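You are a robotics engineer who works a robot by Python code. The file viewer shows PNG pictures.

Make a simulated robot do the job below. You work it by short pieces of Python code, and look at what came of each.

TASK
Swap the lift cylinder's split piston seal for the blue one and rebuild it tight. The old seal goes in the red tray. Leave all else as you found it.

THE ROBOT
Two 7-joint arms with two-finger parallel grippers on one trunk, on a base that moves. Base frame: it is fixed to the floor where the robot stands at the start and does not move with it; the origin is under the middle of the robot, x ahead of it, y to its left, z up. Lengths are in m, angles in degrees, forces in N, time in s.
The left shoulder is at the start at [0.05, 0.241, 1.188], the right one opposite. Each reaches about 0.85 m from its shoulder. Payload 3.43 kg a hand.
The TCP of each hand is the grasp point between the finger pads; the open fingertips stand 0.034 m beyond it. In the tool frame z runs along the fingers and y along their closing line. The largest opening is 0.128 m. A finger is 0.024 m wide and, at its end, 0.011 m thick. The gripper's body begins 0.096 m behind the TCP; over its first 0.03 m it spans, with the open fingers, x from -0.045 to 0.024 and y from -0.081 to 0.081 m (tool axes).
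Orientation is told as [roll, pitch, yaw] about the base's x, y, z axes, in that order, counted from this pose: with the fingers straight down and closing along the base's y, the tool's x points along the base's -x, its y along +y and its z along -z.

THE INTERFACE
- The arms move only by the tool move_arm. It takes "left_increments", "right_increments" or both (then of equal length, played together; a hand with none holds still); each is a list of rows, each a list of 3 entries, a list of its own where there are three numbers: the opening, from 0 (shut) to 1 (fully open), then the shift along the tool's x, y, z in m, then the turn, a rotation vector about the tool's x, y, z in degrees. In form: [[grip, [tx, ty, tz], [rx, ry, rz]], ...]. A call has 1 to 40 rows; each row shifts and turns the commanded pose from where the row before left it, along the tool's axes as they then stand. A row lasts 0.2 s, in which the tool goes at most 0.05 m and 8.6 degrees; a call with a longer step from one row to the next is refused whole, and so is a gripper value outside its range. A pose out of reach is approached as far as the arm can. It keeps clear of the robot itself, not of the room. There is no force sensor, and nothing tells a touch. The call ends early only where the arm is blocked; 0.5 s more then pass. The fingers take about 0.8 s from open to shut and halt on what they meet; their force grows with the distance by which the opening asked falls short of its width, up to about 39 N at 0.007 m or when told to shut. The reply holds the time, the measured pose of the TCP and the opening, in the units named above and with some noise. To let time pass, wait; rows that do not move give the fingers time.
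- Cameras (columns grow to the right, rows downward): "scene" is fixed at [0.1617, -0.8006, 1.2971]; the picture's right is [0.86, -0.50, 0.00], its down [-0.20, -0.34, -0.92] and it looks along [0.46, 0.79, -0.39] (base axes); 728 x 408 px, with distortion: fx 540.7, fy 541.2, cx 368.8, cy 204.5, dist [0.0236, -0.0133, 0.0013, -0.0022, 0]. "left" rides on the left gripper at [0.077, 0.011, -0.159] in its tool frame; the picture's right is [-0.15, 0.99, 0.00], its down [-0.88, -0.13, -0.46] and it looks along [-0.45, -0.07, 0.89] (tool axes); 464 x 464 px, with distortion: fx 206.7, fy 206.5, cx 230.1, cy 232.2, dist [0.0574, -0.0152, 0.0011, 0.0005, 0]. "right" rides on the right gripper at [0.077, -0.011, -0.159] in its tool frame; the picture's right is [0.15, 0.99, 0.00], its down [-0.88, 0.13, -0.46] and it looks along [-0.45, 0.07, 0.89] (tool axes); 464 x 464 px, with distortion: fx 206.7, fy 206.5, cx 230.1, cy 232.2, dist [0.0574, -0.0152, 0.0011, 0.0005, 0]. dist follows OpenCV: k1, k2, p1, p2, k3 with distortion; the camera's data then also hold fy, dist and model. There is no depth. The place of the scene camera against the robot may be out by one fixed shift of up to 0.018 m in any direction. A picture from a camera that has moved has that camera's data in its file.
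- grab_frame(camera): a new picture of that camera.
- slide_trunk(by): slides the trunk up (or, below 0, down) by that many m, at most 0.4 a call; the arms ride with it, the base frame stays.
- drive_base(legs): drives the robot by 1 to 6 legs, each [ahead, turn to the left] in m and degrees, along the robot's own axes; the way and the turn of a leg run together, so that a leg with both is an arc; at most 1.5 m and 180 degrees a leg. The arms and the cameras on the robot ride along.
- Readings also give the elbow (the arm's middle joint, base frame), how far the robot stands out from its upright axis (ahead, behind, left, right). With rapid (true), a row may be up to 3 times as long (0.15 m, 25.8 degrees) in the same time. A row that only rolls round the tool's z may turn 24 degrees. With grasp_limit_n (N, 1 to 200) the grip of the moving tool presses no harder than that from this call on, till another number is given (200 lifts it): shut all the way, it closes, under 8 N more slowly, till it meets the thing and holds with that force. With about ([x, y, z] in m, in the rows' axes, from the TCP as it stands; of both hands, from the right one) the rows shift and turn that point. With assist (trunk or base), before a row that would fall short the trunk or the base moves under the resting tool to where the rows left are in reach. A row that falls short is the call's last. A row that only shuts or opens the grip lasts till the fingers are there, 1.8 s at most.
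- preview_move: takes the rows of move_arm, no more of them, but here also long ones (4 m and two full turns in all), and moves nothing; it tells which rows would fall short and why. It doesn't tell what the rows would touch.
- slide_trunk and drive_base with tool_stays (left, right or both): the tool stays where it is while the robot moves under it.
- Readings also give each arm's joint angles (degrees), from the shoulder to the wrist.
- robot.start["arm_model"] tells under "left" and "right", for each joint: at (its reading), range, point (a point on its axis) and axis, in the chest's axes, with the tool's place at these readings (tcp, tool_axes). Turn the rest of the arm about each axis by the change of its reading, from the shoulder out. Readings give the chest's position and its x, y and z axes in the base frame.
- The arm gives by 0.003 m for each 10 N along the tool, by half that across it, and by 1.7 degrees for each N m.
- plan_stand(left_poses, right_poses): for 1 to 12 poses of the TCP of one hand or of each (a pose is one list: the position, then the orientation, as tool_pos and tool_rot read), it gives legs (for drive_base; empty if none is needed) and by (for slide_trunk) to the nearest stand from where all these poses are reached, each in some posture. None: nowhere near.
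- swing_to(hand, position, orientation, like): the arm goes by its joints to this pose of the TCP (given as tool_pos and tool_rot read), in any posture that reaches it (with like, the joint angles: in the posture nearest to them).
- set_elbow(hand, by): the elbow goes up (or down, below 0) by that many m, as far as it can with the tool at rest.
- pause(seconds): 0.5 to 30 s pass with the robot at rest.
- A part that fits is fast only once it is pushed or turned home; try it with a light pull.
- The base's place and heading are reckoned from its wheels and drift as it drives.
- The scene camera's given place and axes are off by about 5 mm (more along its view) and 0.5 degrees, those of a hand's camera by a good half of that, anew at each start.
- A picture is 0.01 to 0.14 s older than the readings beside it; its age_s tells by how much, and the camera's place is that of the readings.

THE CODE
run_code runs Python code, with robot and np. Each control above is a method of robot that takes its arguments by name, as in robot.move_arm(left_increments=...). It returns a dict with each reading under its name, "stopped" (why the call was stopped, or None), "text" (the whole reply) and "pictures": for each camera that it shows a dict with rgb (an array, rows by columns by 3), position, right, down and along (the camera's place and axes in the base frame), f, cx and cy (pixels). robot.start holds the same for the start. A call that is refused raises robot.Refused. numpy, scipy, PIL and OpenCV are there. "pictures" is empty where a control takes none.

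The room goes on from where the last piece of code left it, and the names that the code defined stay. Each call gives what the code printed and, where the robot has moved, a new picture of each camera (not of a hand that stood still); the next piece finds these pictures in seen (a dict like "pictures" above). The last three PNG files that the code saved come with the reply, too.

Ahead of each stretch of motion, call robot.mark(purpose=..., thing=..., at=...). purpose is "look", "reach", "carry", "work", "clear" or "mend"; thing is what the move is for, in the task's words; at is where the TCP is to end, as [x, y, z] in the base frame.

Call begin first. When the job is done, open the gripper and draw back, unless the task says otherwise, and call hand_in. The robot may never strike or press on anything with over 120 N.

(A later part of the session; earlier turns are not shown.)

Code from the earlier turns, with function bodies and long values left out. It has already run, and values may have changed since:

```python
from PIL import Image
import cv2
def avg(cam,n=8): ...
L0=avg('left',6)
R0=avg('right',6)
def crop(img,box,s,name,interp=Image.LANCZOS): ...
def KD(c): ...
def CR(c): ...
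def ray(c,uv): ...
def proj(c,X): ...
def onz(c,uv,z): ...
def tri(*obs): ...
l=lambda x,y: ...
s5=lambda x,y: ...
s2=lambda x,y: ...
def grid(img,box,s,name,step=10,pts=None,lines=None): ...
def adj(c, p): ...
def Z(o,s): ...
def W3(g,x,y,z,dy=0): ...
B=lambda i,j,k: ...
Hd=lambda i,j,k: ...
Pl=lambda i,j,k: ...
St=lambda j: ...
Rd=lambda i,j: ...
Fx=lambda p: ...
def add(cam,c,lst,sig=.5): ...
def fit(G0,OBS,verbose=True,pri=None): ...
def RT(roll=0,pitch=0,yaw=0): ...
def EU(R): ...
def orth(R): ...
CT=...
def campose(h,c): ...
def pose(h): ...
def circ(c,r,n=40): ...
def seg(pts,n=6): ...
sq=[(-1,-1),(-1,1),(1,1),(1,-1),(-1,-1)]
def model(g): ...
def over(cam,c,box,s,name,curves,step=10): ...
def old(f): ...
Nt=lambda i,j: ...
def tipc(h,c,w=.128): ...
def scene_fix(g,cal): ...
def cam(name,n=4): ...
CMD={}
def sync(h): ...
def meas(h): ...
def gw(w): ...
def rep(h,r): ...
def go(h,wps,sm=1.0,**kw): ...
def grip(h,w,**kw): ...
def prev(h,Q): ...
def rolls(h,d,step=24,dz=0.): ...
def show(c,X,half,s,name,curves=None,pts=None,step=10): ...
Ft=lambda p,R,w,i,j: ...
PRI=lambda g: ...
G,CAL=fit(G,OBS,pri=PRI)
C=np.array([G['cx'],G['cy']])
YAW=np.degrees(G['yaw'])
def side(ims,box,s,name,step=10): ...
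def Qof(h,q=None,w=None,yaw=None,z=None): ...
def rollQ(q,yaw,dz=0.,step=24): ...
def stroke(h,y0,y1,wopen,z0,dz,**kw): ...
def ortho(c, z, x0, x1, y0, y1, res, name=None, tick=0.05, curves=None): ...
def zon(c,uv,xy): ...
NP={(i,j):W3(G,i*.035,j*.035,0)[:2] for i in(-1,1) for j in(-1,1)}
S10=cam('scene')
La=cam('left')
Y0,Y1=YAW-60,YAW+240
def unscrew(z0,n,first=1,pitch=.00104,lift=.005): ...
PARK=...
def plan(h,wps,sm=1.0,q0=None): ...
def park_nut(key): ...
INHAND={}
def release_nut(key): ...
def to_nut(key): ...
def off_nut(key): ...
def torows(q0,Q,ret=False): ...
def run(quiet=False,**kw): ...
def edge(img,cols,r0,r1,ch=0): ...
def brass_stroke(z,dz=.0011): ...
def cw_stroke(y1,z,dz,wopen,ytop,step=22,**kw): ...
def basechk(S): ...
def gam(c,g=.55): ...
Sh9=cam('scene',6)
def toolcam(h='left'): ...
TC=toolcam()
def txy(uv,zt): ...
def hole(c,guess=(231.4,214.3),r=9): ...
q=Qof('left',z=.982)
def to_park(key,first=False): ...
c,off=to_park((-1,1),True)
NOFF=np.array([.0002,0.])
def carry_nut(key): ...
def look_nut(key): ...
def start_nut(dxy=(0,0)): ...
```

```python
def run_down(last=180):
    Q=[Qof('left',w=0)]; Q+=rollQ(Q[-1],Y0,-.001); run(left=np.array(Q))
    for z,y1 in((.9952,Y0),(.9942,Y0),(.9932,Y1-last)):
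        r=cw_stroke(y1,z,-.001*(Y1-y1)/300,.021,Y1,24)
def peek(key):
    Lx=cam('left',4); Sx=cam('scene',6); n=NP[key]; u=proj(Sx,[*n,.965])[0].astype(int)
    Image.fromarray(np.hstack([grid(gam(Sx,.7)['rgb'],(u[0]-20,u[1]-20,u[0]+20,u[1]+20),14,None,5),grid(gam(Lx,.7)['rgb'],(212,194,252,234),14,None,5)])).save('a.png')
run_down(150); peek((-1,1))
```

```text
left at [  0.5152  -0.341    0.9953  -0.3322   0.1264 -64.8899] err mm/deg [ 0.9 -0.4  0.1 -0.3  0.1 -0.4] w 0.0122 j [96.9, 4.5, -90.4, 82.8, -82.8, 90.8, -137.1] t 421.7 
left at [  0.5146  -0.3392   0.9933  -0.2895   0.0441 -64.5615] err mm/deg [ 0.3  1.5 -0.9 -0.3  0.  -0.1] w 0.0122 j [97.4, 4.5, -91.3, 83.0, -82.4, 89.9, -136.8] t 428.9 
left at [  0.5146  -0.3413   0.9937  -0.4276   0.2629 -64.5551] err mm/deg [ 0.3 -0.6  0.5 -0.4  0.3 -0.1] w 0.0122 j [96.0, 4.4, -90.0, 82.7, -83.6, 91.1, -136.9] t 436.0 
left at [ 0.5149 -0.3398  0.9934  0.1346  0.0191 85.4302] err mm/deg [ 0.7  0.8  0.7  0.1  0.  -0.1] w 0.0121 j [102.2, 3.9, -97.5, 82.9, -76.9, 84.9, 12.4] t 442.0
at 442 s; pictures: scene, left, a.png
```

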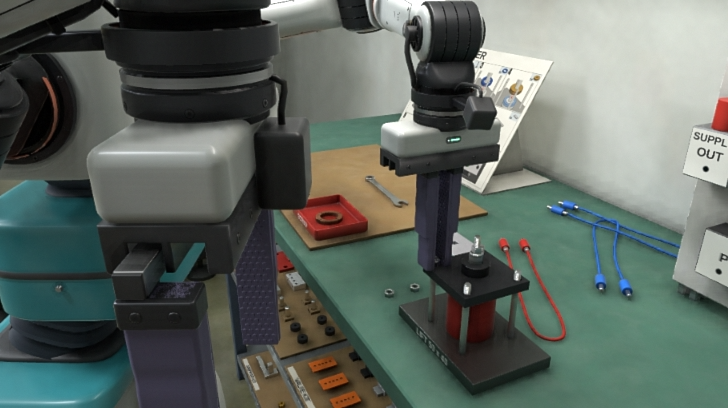

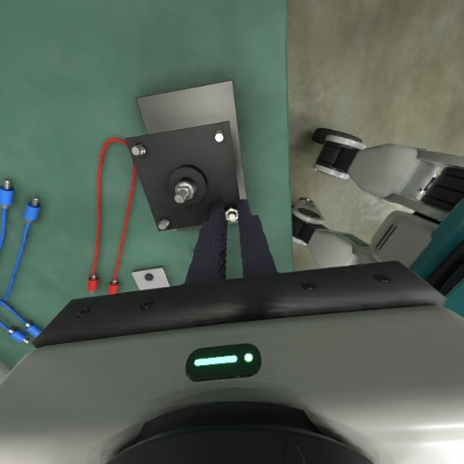

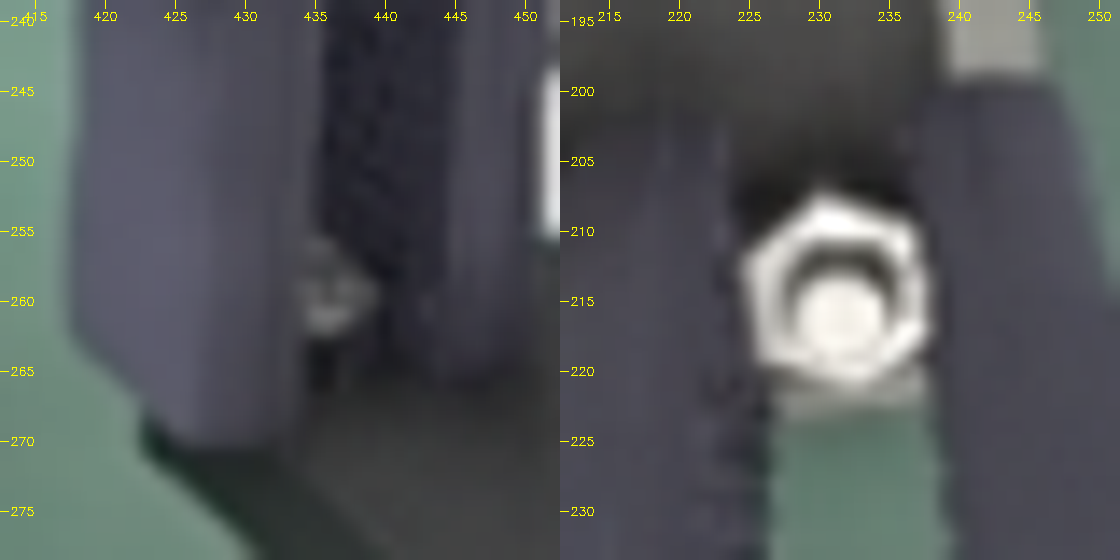

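```python
def feel(step=15,n=12,lag=1.0,wmax=.0128):
    for k in range(n):
        if CMD['left'][5]-step<-76: print('wrist end'); return False
        Q=rollQ(Qof('left'),CMD['left'][5]-step,0,step/2+.01); r=run(left=np.array(Q+Q[-1:]),quiet=True)
        e=meas('left')-CMD['left']; w=r['left_grip_width']; print('yaw %.1f lag %.2f w %.4f t %.1f'%(CMD['left'][5],e[5],w,r['time']))
        if e[5]>lag or w>wmax: return True
    return False
feel(); peek((-1,1)); print(np.round(np.concatenate(basechk(cam('scene',3))),2))
```

```text
yaw 70.5 lag -0.32 w 0.0121 t 442.8
yaw 55.5 lag -0.35 w 0.0122 t 443.5
yaw 40.5 lag -0.22 w 0.0121 t 444.2
yaw 25.5 lag 0.07 w 0.0121 t 444.9
yaw 10.5 lag -0.09 w 0.0122 t 445.6
yaw -4.5 lag -0.17 w 0.0122 t 446.3
yaw -19.5 lag 0.05 w 0.0122 t 447.0
yaw -34.5 lag -0.17 w 0.0122 t 447.7
yaw -49.5 lag 0.08 w 0.0122 t 448.4
yaw -64.5 lag 0.15 w 0.0122 t 449.1
wrist end
[ 1.39  0.15  0.07 -0.05 -0.26  0.59]
at 449 s; pictures: scene, left, a.png
```

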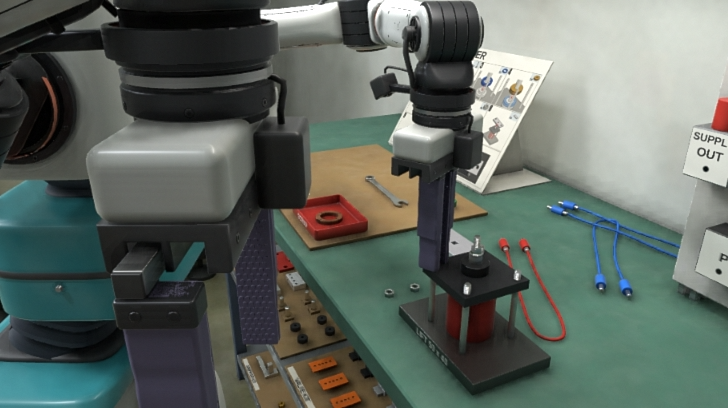

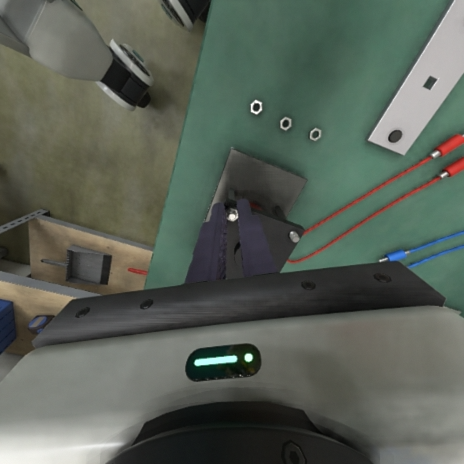

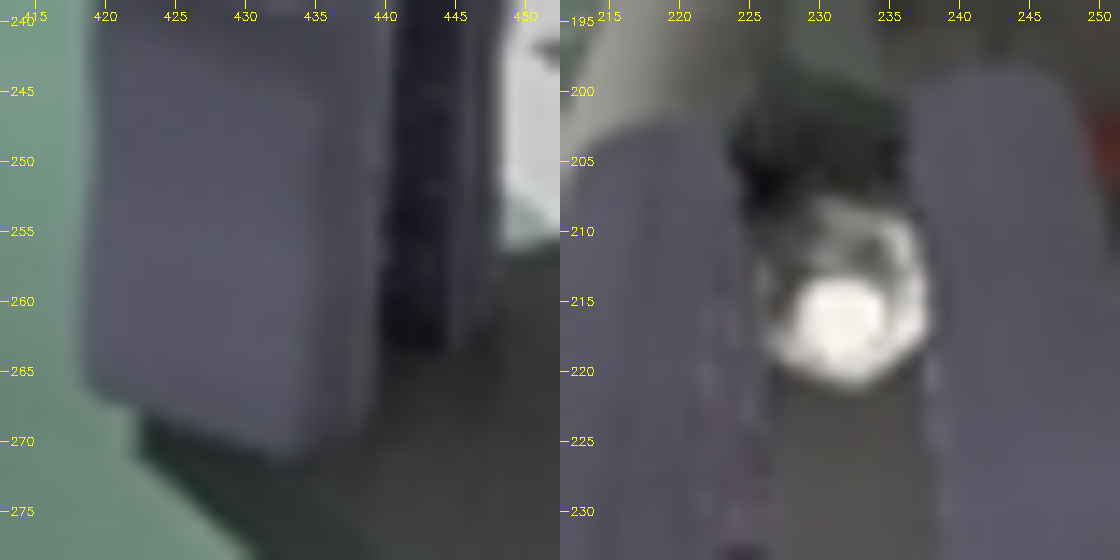

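```python
Sx=cam('scene',8); Lx=cam('left',6)
side([gam(Sh9),gam(Sx)],(392,225,560,400),5,'a.png')
side([gam(La),gam(Lx)],(160,140,320,280),5,'b.png')
```

```text
at 449 s; pictures: a.png, b.png
```

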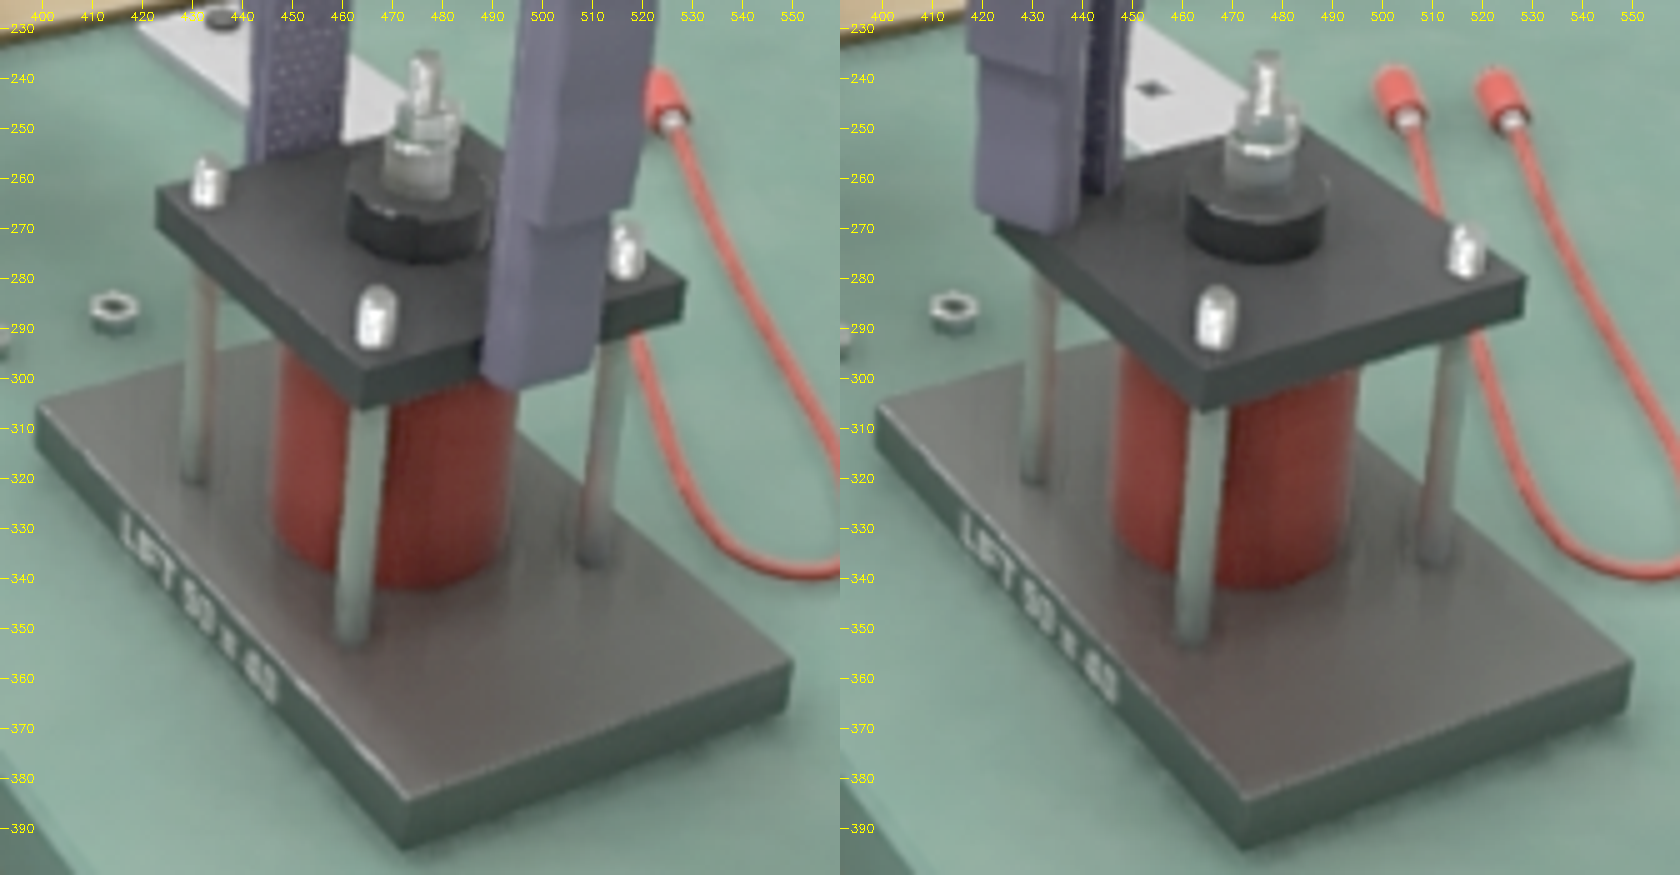

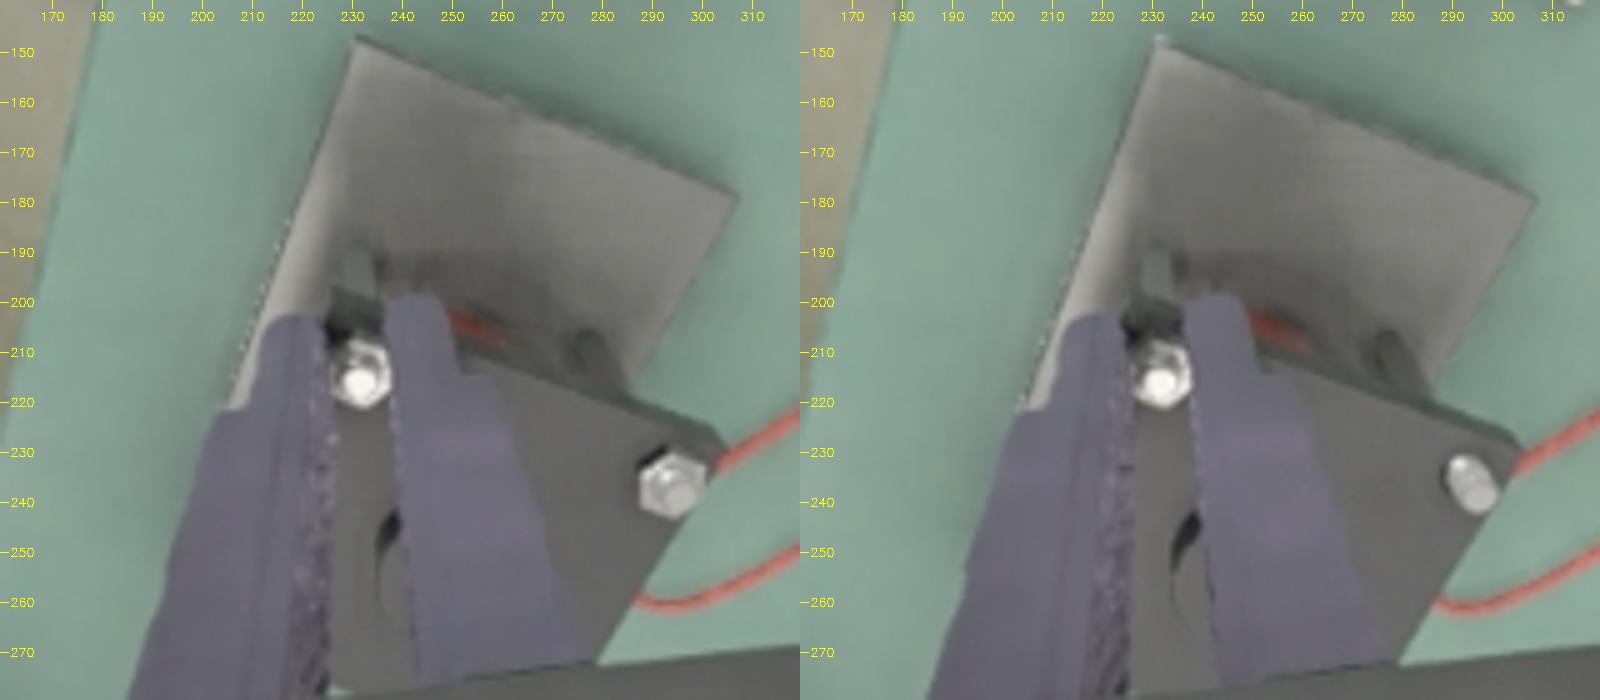

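```python
Q=[Qof('left',w=.021)]; Q+=rollQ(Q[-1],YAW+60,.9925-Q[-1][2]); Q.append(Qof('left',Q[-1],w=0)); run(left=np.array(Q))
feel(10,12,lag=.9); peek((-1,1))
```

```text
left at [ 0.5149 -0.3397  0.9935  0.2243  0.3107 55.772 ] err mm/deg [0.6 0.9 1.  0.2 0.3 0.3] w 0.0122 j [100.5, 4.4, -95.4, 83.0, -78.6, 86.5, -17.2] t 451.8 
yaw 45.5 lag 0.40 w 0.0121 t 452.6
yaw 35.5 lag 0.34 w 0.0121 t 453.3
yaw 25.5 lag 0.50 w 0.0121 t 453.9
yaw 15.5 lag 0.45 w 0.0121 t 454.8
yaw 5.5 lag 0.46 w 0.0121 t 455.7
yaw -4.5 lag 0.29 w 0.0121 t 456.5
yaw -14.5 lag -0.08 w 0.0122 t 457.4
yaw -24.5 lag 0.30 w 0.0122 t 458.1
yaw -34.5 lag 0.03 w 0.0122 t 458.8
yaw -44.5 lag 0.15 w 0.0122 t 459.5
yaw -54.5 lag 0.24 w 0.0122 t 460.2
yaw -64.5 lag 0.47 w 0.0122 t 460.9
at 461 s; pictures: scene, a.png
```

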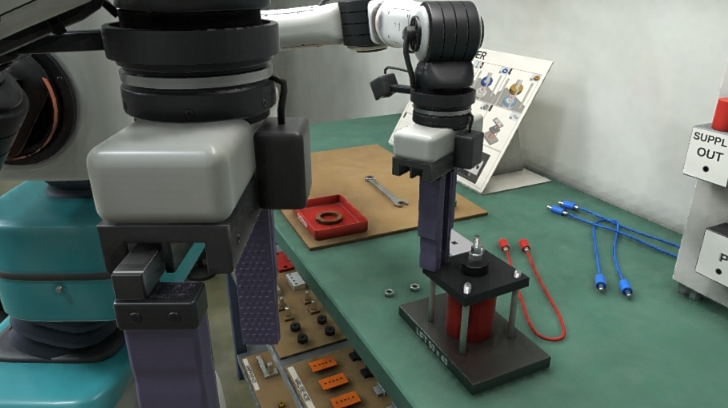

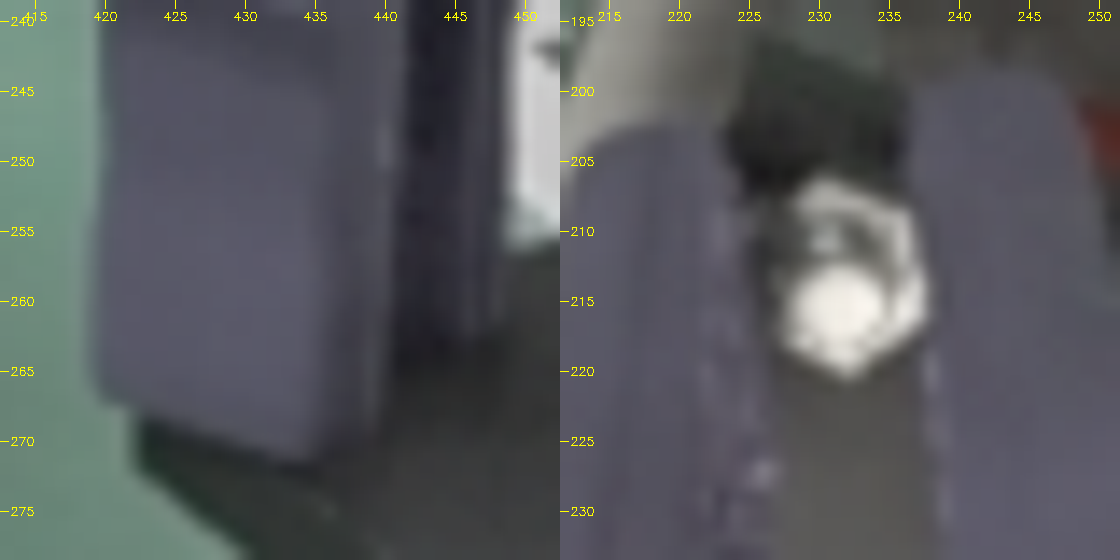

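```python
Sy=cam('scene',10)
side([gam(S10),gam(Sy)],(412,228,540,315),6,'a.png')
over_=lambda S:grid(gam(S)['rgb'],(412,228,540,315),10,'b.png',lines=[proj(S,seg([Hd(i,j,k)(G) for i,j in sq])) for k in(0,1)])
over_(Sy);
```

```text
at 461 s; pictures: a.png, b.png
```

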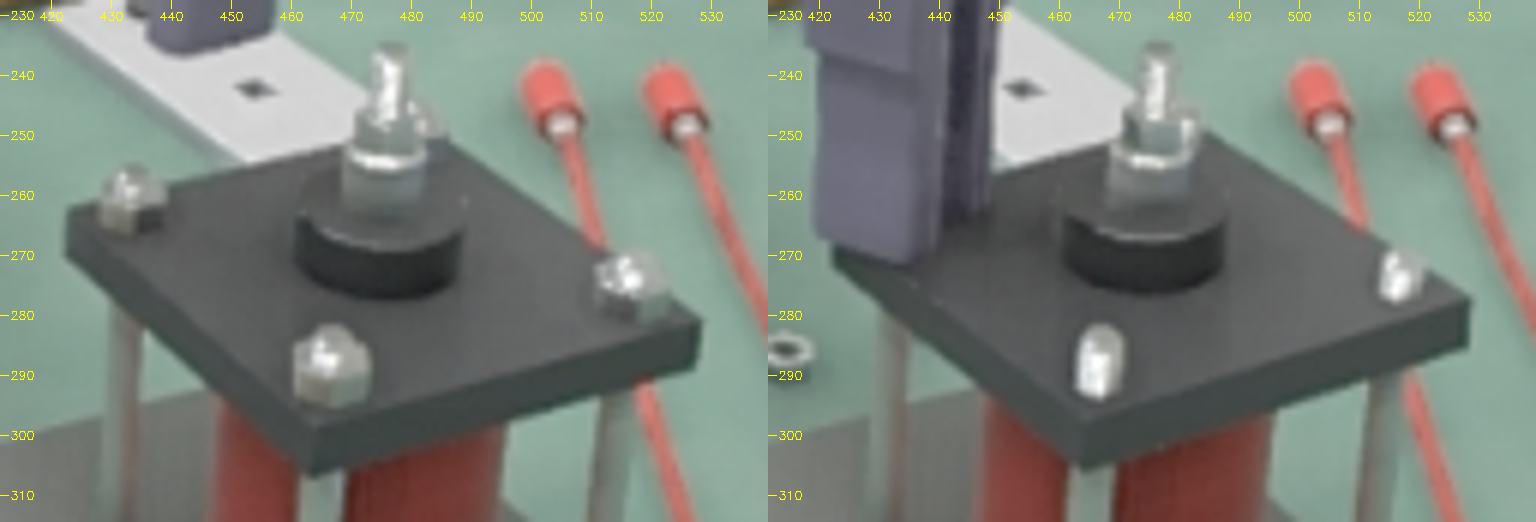

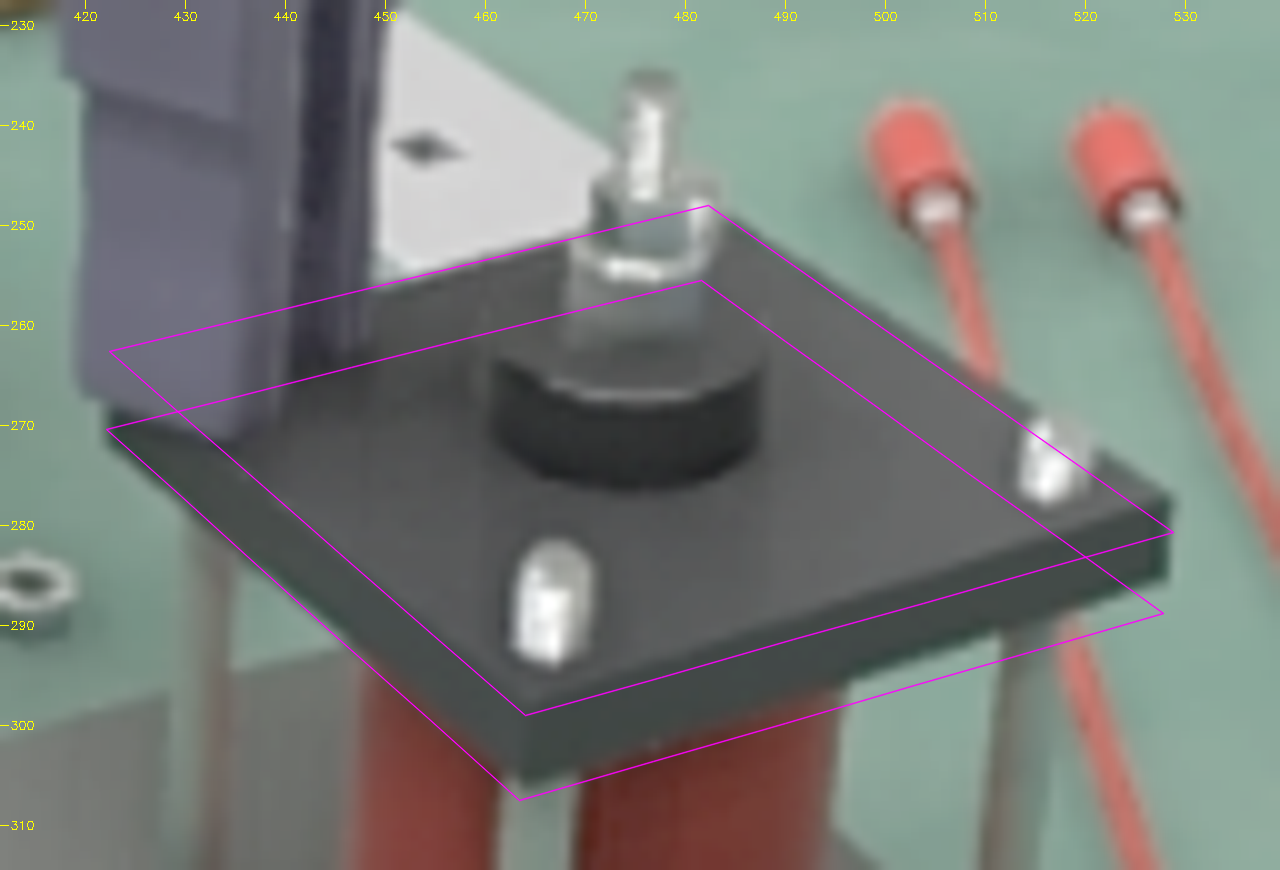

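```python
def tilt(S):
    # rows of the head's lower edges near its right and left corners and its far right top edge
    r=edge(S,range(521,526),284,294,1).mean(); l=edge(S,range(423,426),267,277,1).mean(); t=edge(S,range(488,496),248,260,1).mean()
    return np.round([r,l,t],2)
print('first',tilt(S10),'head set',tilt(Sh9),'1500',tilt(Sx),'1620',tilt(Sy))
robot.mark(purpose='mend',thing='tie-rod nut',at=[*CMD['left'][:2],.993])
run(left=np.array(rollQ(Qof('left'),YAW+120,.0006)))
Sz=cam('scene',10); print('backed off',tilt(Sz)); over_(Sz);
```

```text
first [290.31 272.06 254.65] head set [290.   271.5  254.24] 1500 [289.48 274.06 254.37] 1620 [286.82 275.61 253.68]
left at [  0.5126  -0.3401   0.9944   0.2866   0.0706 115.5315] err mm/deg [-1.7  0.5  1.3  0.3  0.1  0. ] w 0.0122 j [103.9, 4.0, -99.4, 83.3, -75.0, 83.2, 42.2] t 462.8 
backed off [290.01 272.6  254.22]
at 463 s; pictures: scene, left, b.png
```

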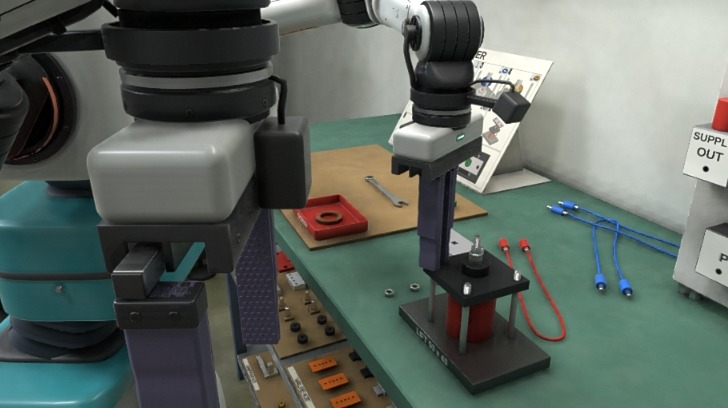

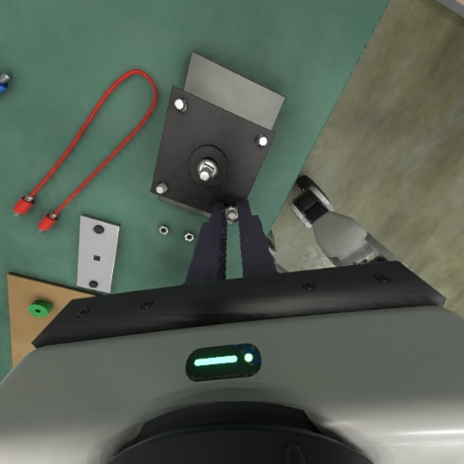

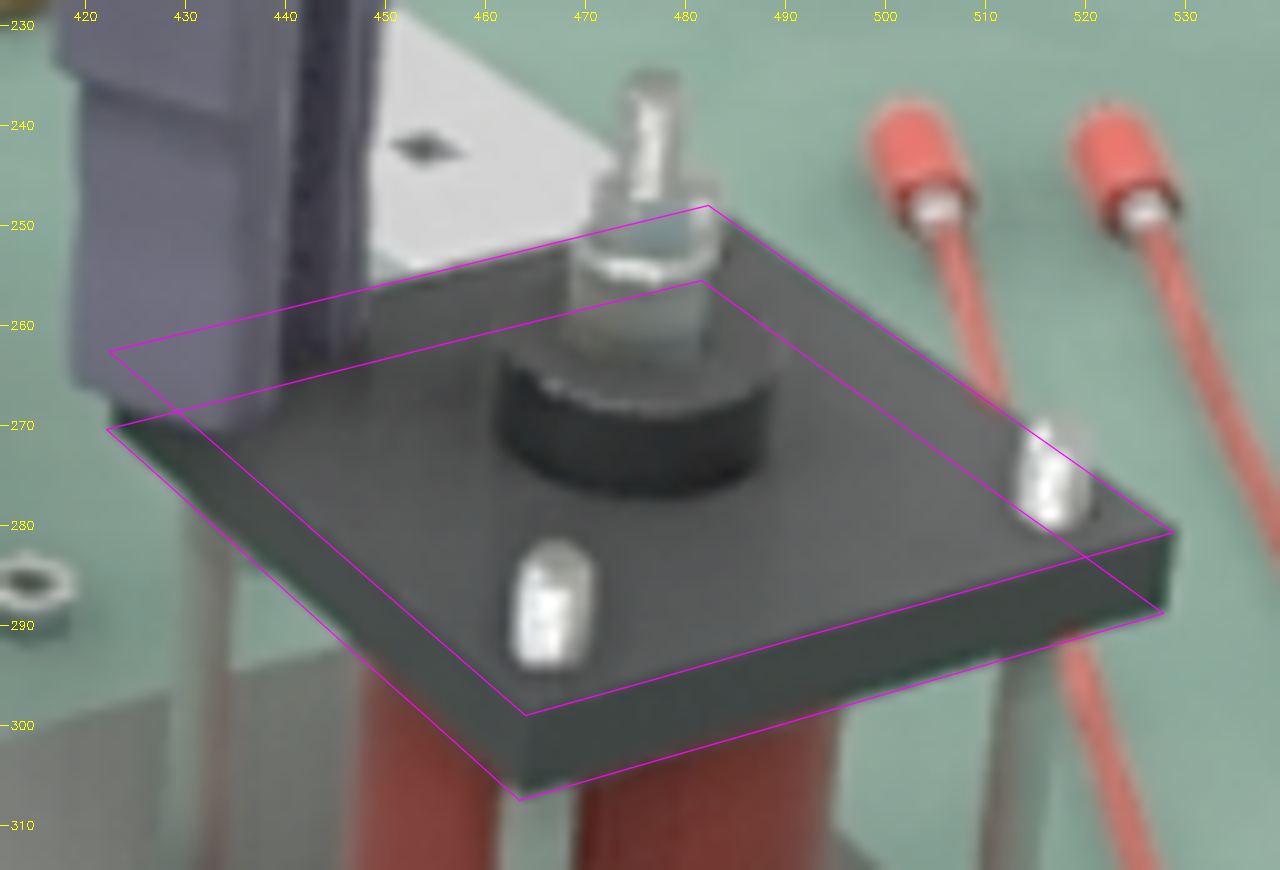

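```python
PHASE={(-1,1):YAW+120}
grip('left',.022)
c,off=to_park((1,-1))
grid(c['rgb'],(206,190,256,240),12,'a.png',pts=[hole(c)[0]]);
```

```text
left at [  0.5125  -0.3399   0.9941   0.2195   0.0589 115.4769] err mm/deg [-1.8  0.8  1.   0.2  0.1 -0. ] w 0.022 j [103.9, 4.0, -99.5, 83.3, -75.1, 83.2, 42.2] t 463.6 
left at [  0.554   -0.2436   0.8934   0.0317  -0.6222 175.4855] err mm/deg [-1.   1.4 -1.1  0.  -0.6 -0. ] w 0.023 j [99.6, 20.0, -112.5, 100.0, -83.5, 69.5, 101.7] t 466.4 
nut px [232.3125 213.6875] 0.88 off mm [0.9139 0.8914]
at 466 s; pictures: scene, left, a.png
```

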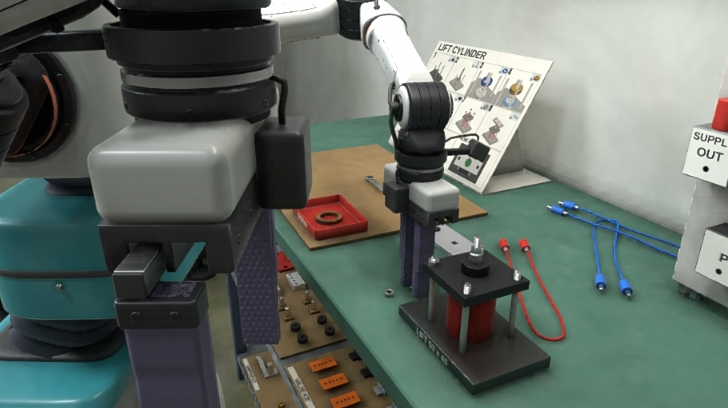

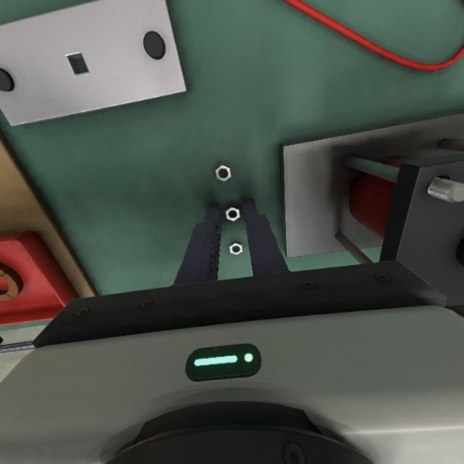

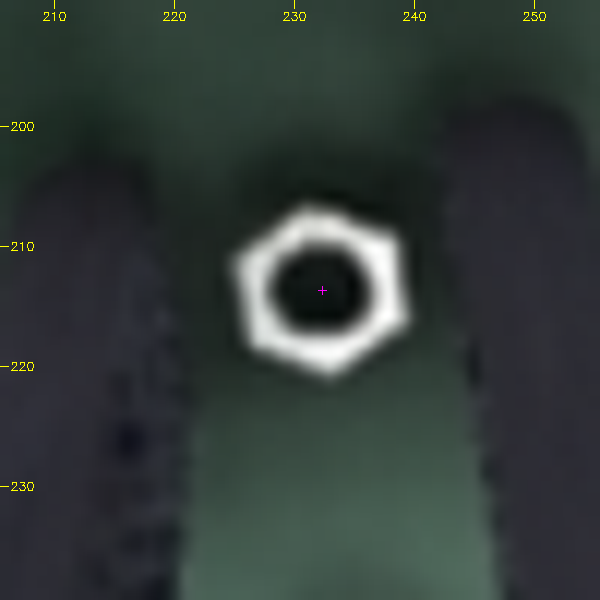

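```python
NOFF=np.array([.0005,-.0002])
carry_nut((1,-1)); Lx,Sx=look_nut((1,-1))
```

```text
left at [  0.5539  -0.2435   0.8935   0.0174  -0.632  175.5134] err mm/deg [-1.   1.5 -1.   0.  -0.6  0. ] w 0.0125 j [99.6, 20.0, -112.5, 100.0, -83.5, 69.5, 101.7] t 467.0 
in hand [231.1875 213.9375] [ 0.6164 -0.2668]
left at [  0.5793  -0.417    1.0051  -0.3336  -0.2587 235.3072] err mm/deg [ 1.2 -0.8 -0.4 -0.3 -0.3 -0.2] w 0.0125 j [103.5, -12.9, -107.0, 44.0, -66.1, 86.1, 138.8] t 470.3
at 470 s; pictures: scene, left, a.png
```

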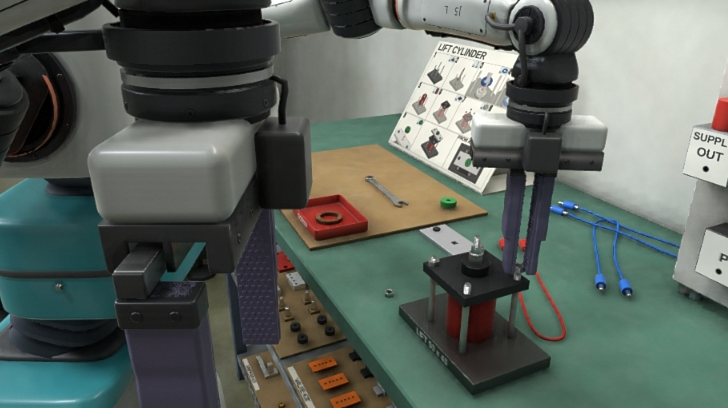

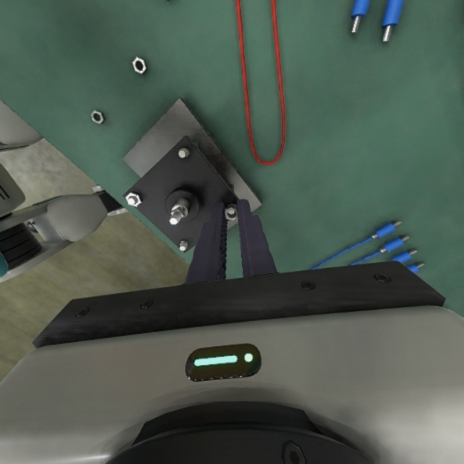

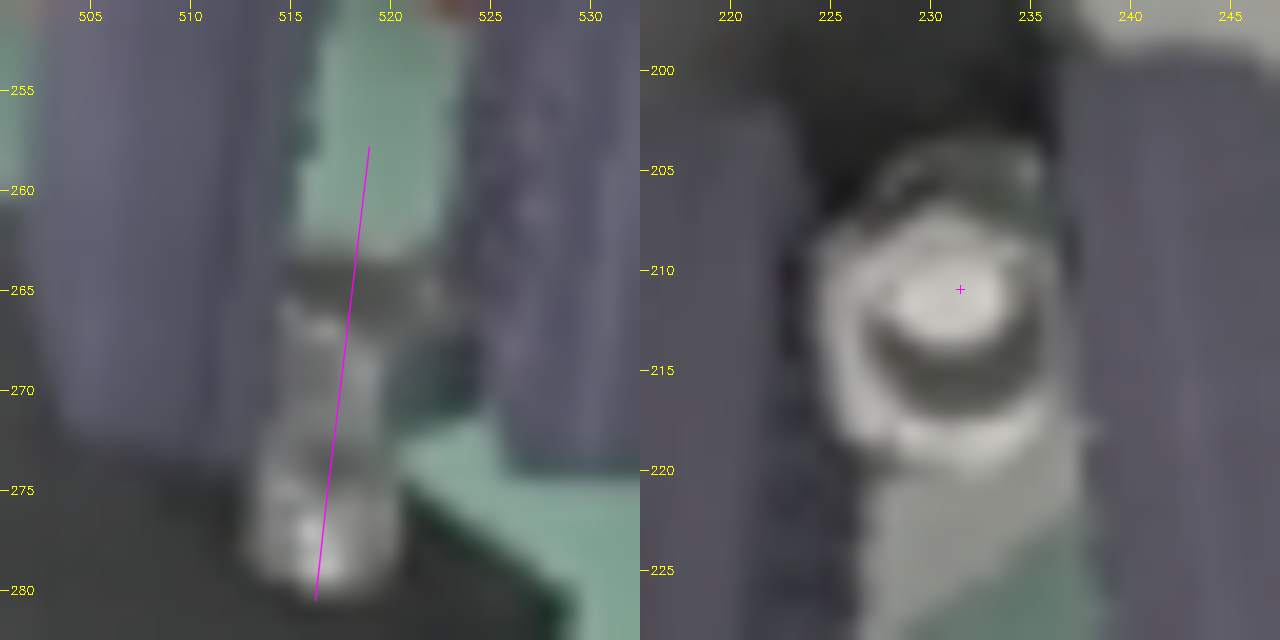

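```python
robot.mark(purpose='carry',thing='tie-rod nut',at=[.5778,-.416,.9955])
print(start_nut(np.array([-.0003,.0002])))
print(tilt(cam('scene',6)))
```

```text
left at [  0.5792  -0.4164   0.9991   0.0097  -0.266  235.3701] err mm/deg [ 1.4 -0.4  3.6  0.  -0.3 -0.1] w 0.0125 j [103.1, -12.6, -107.4, 45.0, -66.5, 85.1, 139.3] t 471.5 
left at [  0.578   -0.4156   0.998   -0.1716  -0.0849 -64.4289] err mm/deg [ 0.2  0.3  3.5 -0.2 -0.1  0.1] w 0.0125 j [96.4, -11.3, -92.7, 45.3, -82.7, 91.4, -158.5] t 474.5 
True
[289.94 271.58 254.25]
at 478 s; pictures: scene, left, a.png
```

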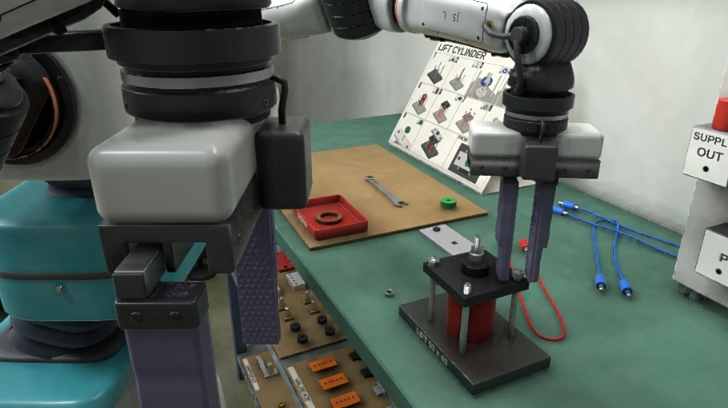

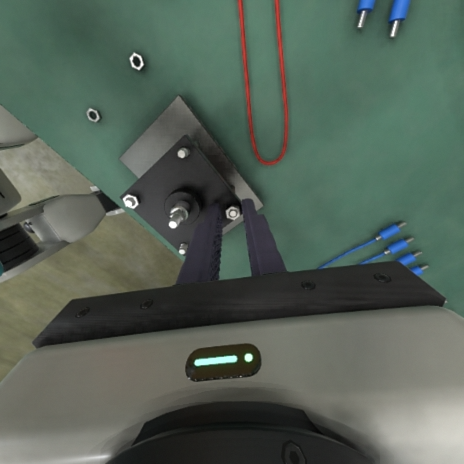

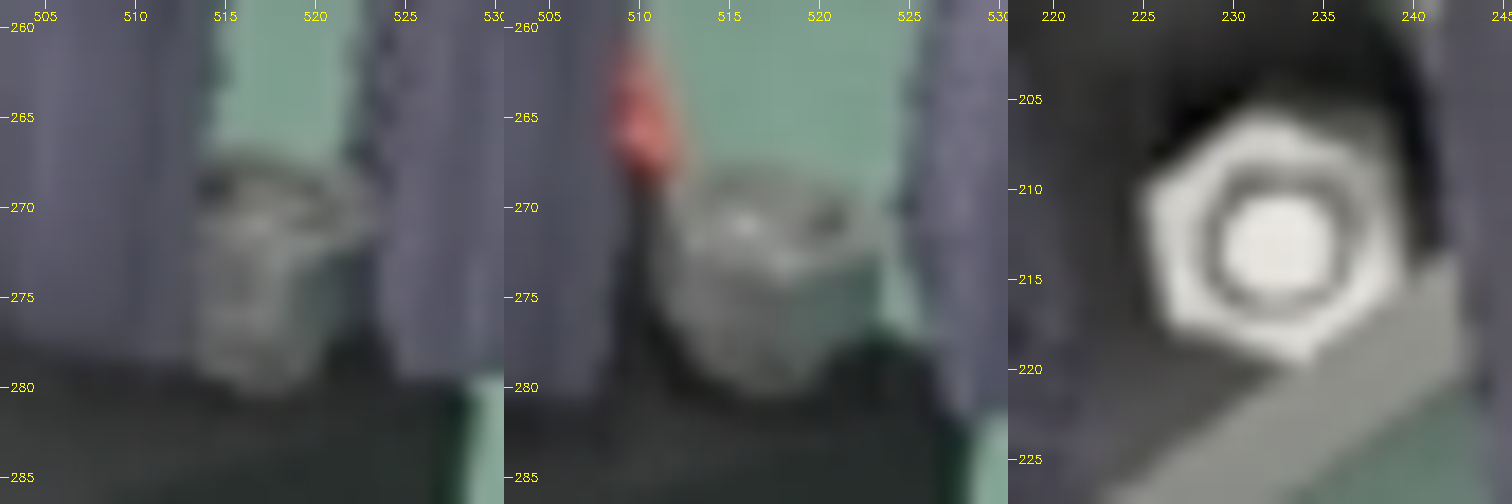

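```python
run_down(180)
S_=cam('scene',6); print(tilt(S_)); peek((1,-1))
```

```text
left at [  0.5798  -0.4155   0.9961  -0.1433  -0.2515 -65.0284] err mm/deg [ 2.   0.4  0.9 -0.1 -0.3 -0.5] w 0.012 j [96.5, -11.3, -92.7, 45.3, -82.5, 91.3, -159.1] t 481.9 
left at [  0.5796  -0.4156   0.9942  -0.1382  -0.102  -64.6504] err mm/deg [ 1.8  0.3 -0.  -0.1 -0.1 -0.1] w 0.012 j [96.3, -11.5, -92.6, 45.0, -82.8, 91.5, -158.9] t 488.7 
left at [  0.5797  -0.4165   0.993   -0.0437  -0.1671 -64.6576] err mm/deg [ 1.9 -0.6 -0.2 -0.  -0.2 -0.2] w 0.012 j [96.3, -11.5, -93.0, 45.0, -82.6, 91.3, -158.7] t 496.0 
left at [ 0.5797 -0.4141  0.9925 -0.1326  0.1427 55.5822] err mm/deg [ 2.   1.8 -0.1 -0.1  0.1  0.1] w 0.012 j [98.0, -11.3, -96.5, 45.7, -78.8, 89.6, -38.5] t 502.0 
[289.95 271.65 254.44]
at 502 s; pictures: scene, left, a.png
```

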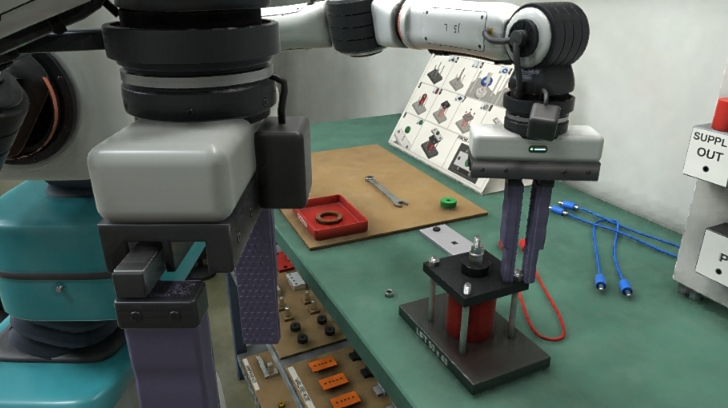

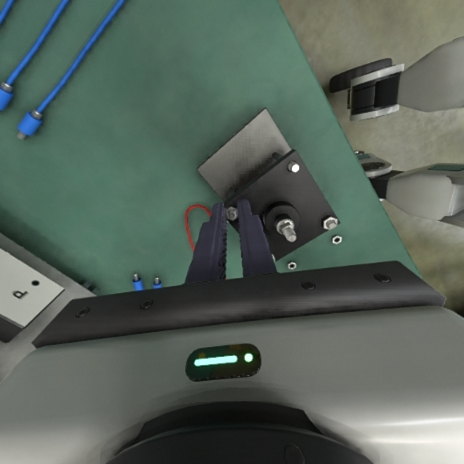

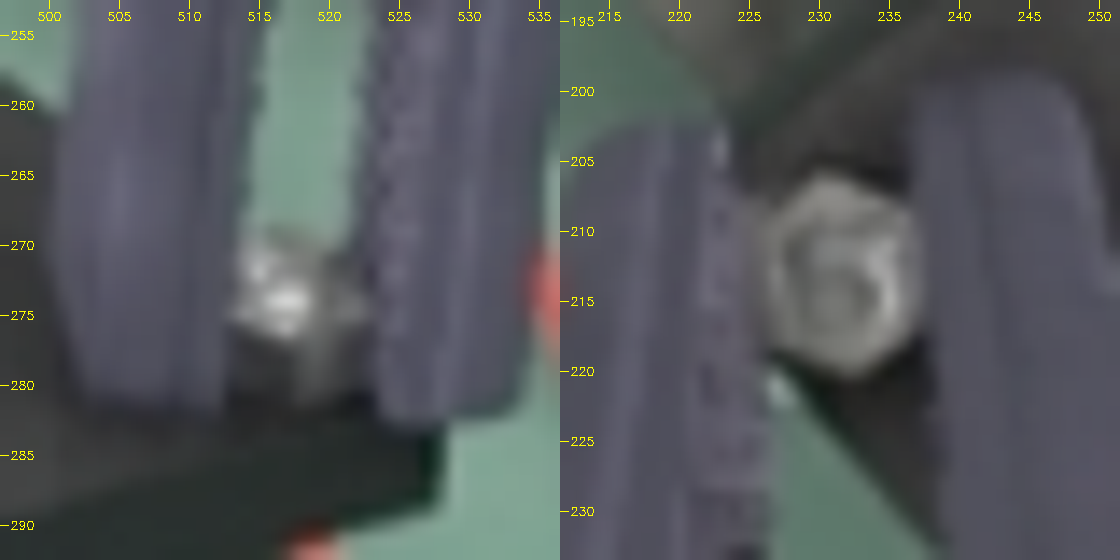

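```python
q=Qof('left'); Q=rollQ(q,q[5]-60,0,20)
for i,x in enumerate(Q): x[0]+=.001*(i+1)/len(Q)
run(left=np.array(Q))
print(feel(14,6))
S_=cam('scene',6); print(tilt(S_)); peek((1,-1))
```

```text
left at [ 0.5792 -0.4158  0.994  -0.0131  0.0308 -4.4471] err mm/deg [ 0.4  0.2  1.4 -0.   0.   0.1] w 0.012 j [96.9, -11.6, -94.4, 44.9, -81.1, 90.8, -98.8] t 503.0 
yaw -18.5 lag 0.07 w 0.0120 t 503.8
yaw -32.5 lag 0.55 w 0.0121 t 504.5
yaw -46.5 lag 0.16 w 0.0125 t 505.3
yaw -60.5 lag 0.29 w 0.0128 t 506.2
yaw -74.5 lag 0.42 w 0.0137 t 507.1
True
[291.26 271.42 254.44]
at 507 s; pictures: scene, left, a.png
```

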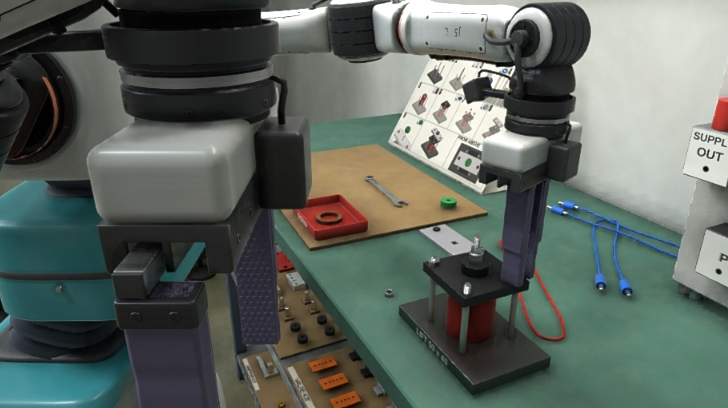

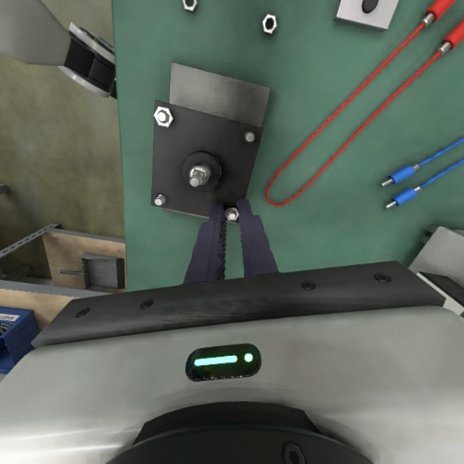

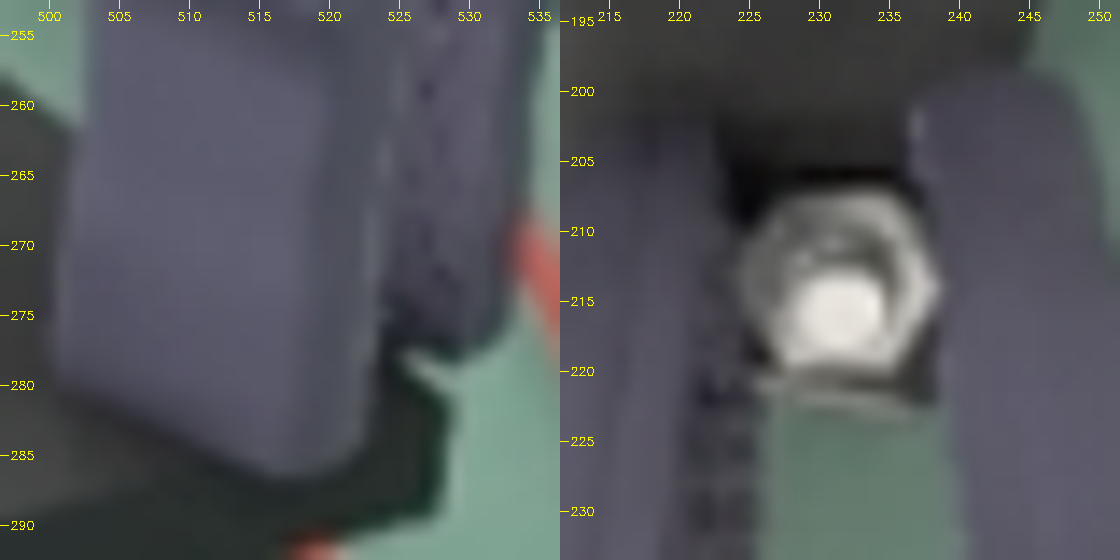

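```python
robot.mark(purpose='clear',thing='tie-rod nut',at=[*CMD['left'][:2],1.005])
grip('left',.022)
La=cam('left',4); Sa=cam('scene',6)
def to_park2(key,ye):
    p=PARK[key]; n=CMD['left'][:2].copy(); y=CMD['left'][5]; f=lambda t:y+(ye-y)*t
    robot.mark(purpose='reach',thing='tie-rod nut',at=[*p,.895])
    if n[1]>-.38: w=[([*n,1.005],f(.04),None,.012),([*n,1.024],f(.15),None,.02),([n[0]*.7+p[0]*.3,-.30,1.027],f(.4),None,.04)]
    else:
        s=np.sign(n[0]-C[0]); w=[([*n,1.005],f(.04),None,.012),([*n,1.025],f(.12),None,.02),([n[0]+.012*s,-.395,1.048],f(.25),None,.03),([n[0]+.012*s,-.32,1.048],f(.5),None,.045)]
    w+=[([*p,.975],f(.82),.026,.045),([*p,.915],ye,.024,.035),([*p,.8945],ye,.023,.012)]
    go('left',w)
    c=cam('left'); uv,v=hole(c); off=txy(uv,.0275); print('nut px',uv,round(v,2),'off mm',off*1e3); return c,off
c,off=to_park2((1,1),YAW+120)
Sb=cam('scene',8); print(tilt(Sb)); print(basechk(Sb))
Image.fromarray(np.hstack([grid(gam(La,.7)['rgb'],(212,194,252,234),14,None,5),grid(gam(c,.7)['rgb'],(212,194,252,234),14,None,5)])).save('a.png')
over_(Sb)
```

```text
left at [  0.5787  -0.4162   0.9936  -0.2443  -0.0537 -74.8835] err mm/deg [-0.1 -0.3  1.  -0.2 -0.1 -0.4] w 0.0216 j [96.0, -11.5, -92.3, 44.9, -83.1, 91.7, -169.1] t 508.0 
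left at [  0.5938  -0.2446   0.8932   0.3433  -0.1266 115.201 ] err mm/deg [-1.1  0.5 -1.3  0.3 -0.1 -0.3] w 0.0224 j [97.2, 21.9, -110.0, 93.6, -83.8, 72.4, 34.0] t 513.7 
nut px [231.6875 212.8125] 0.85 off mm [1.9192 0.4203]
[290.57 270.54 254.32]
[array([ 0.39, -0.08], dtype=float32), array([ 0.04, -0.09], dtype=float32), array([-0.08,  0.26], dtype=float32)]
at 514 s; pictures: scene, left, a.png, b.png
```

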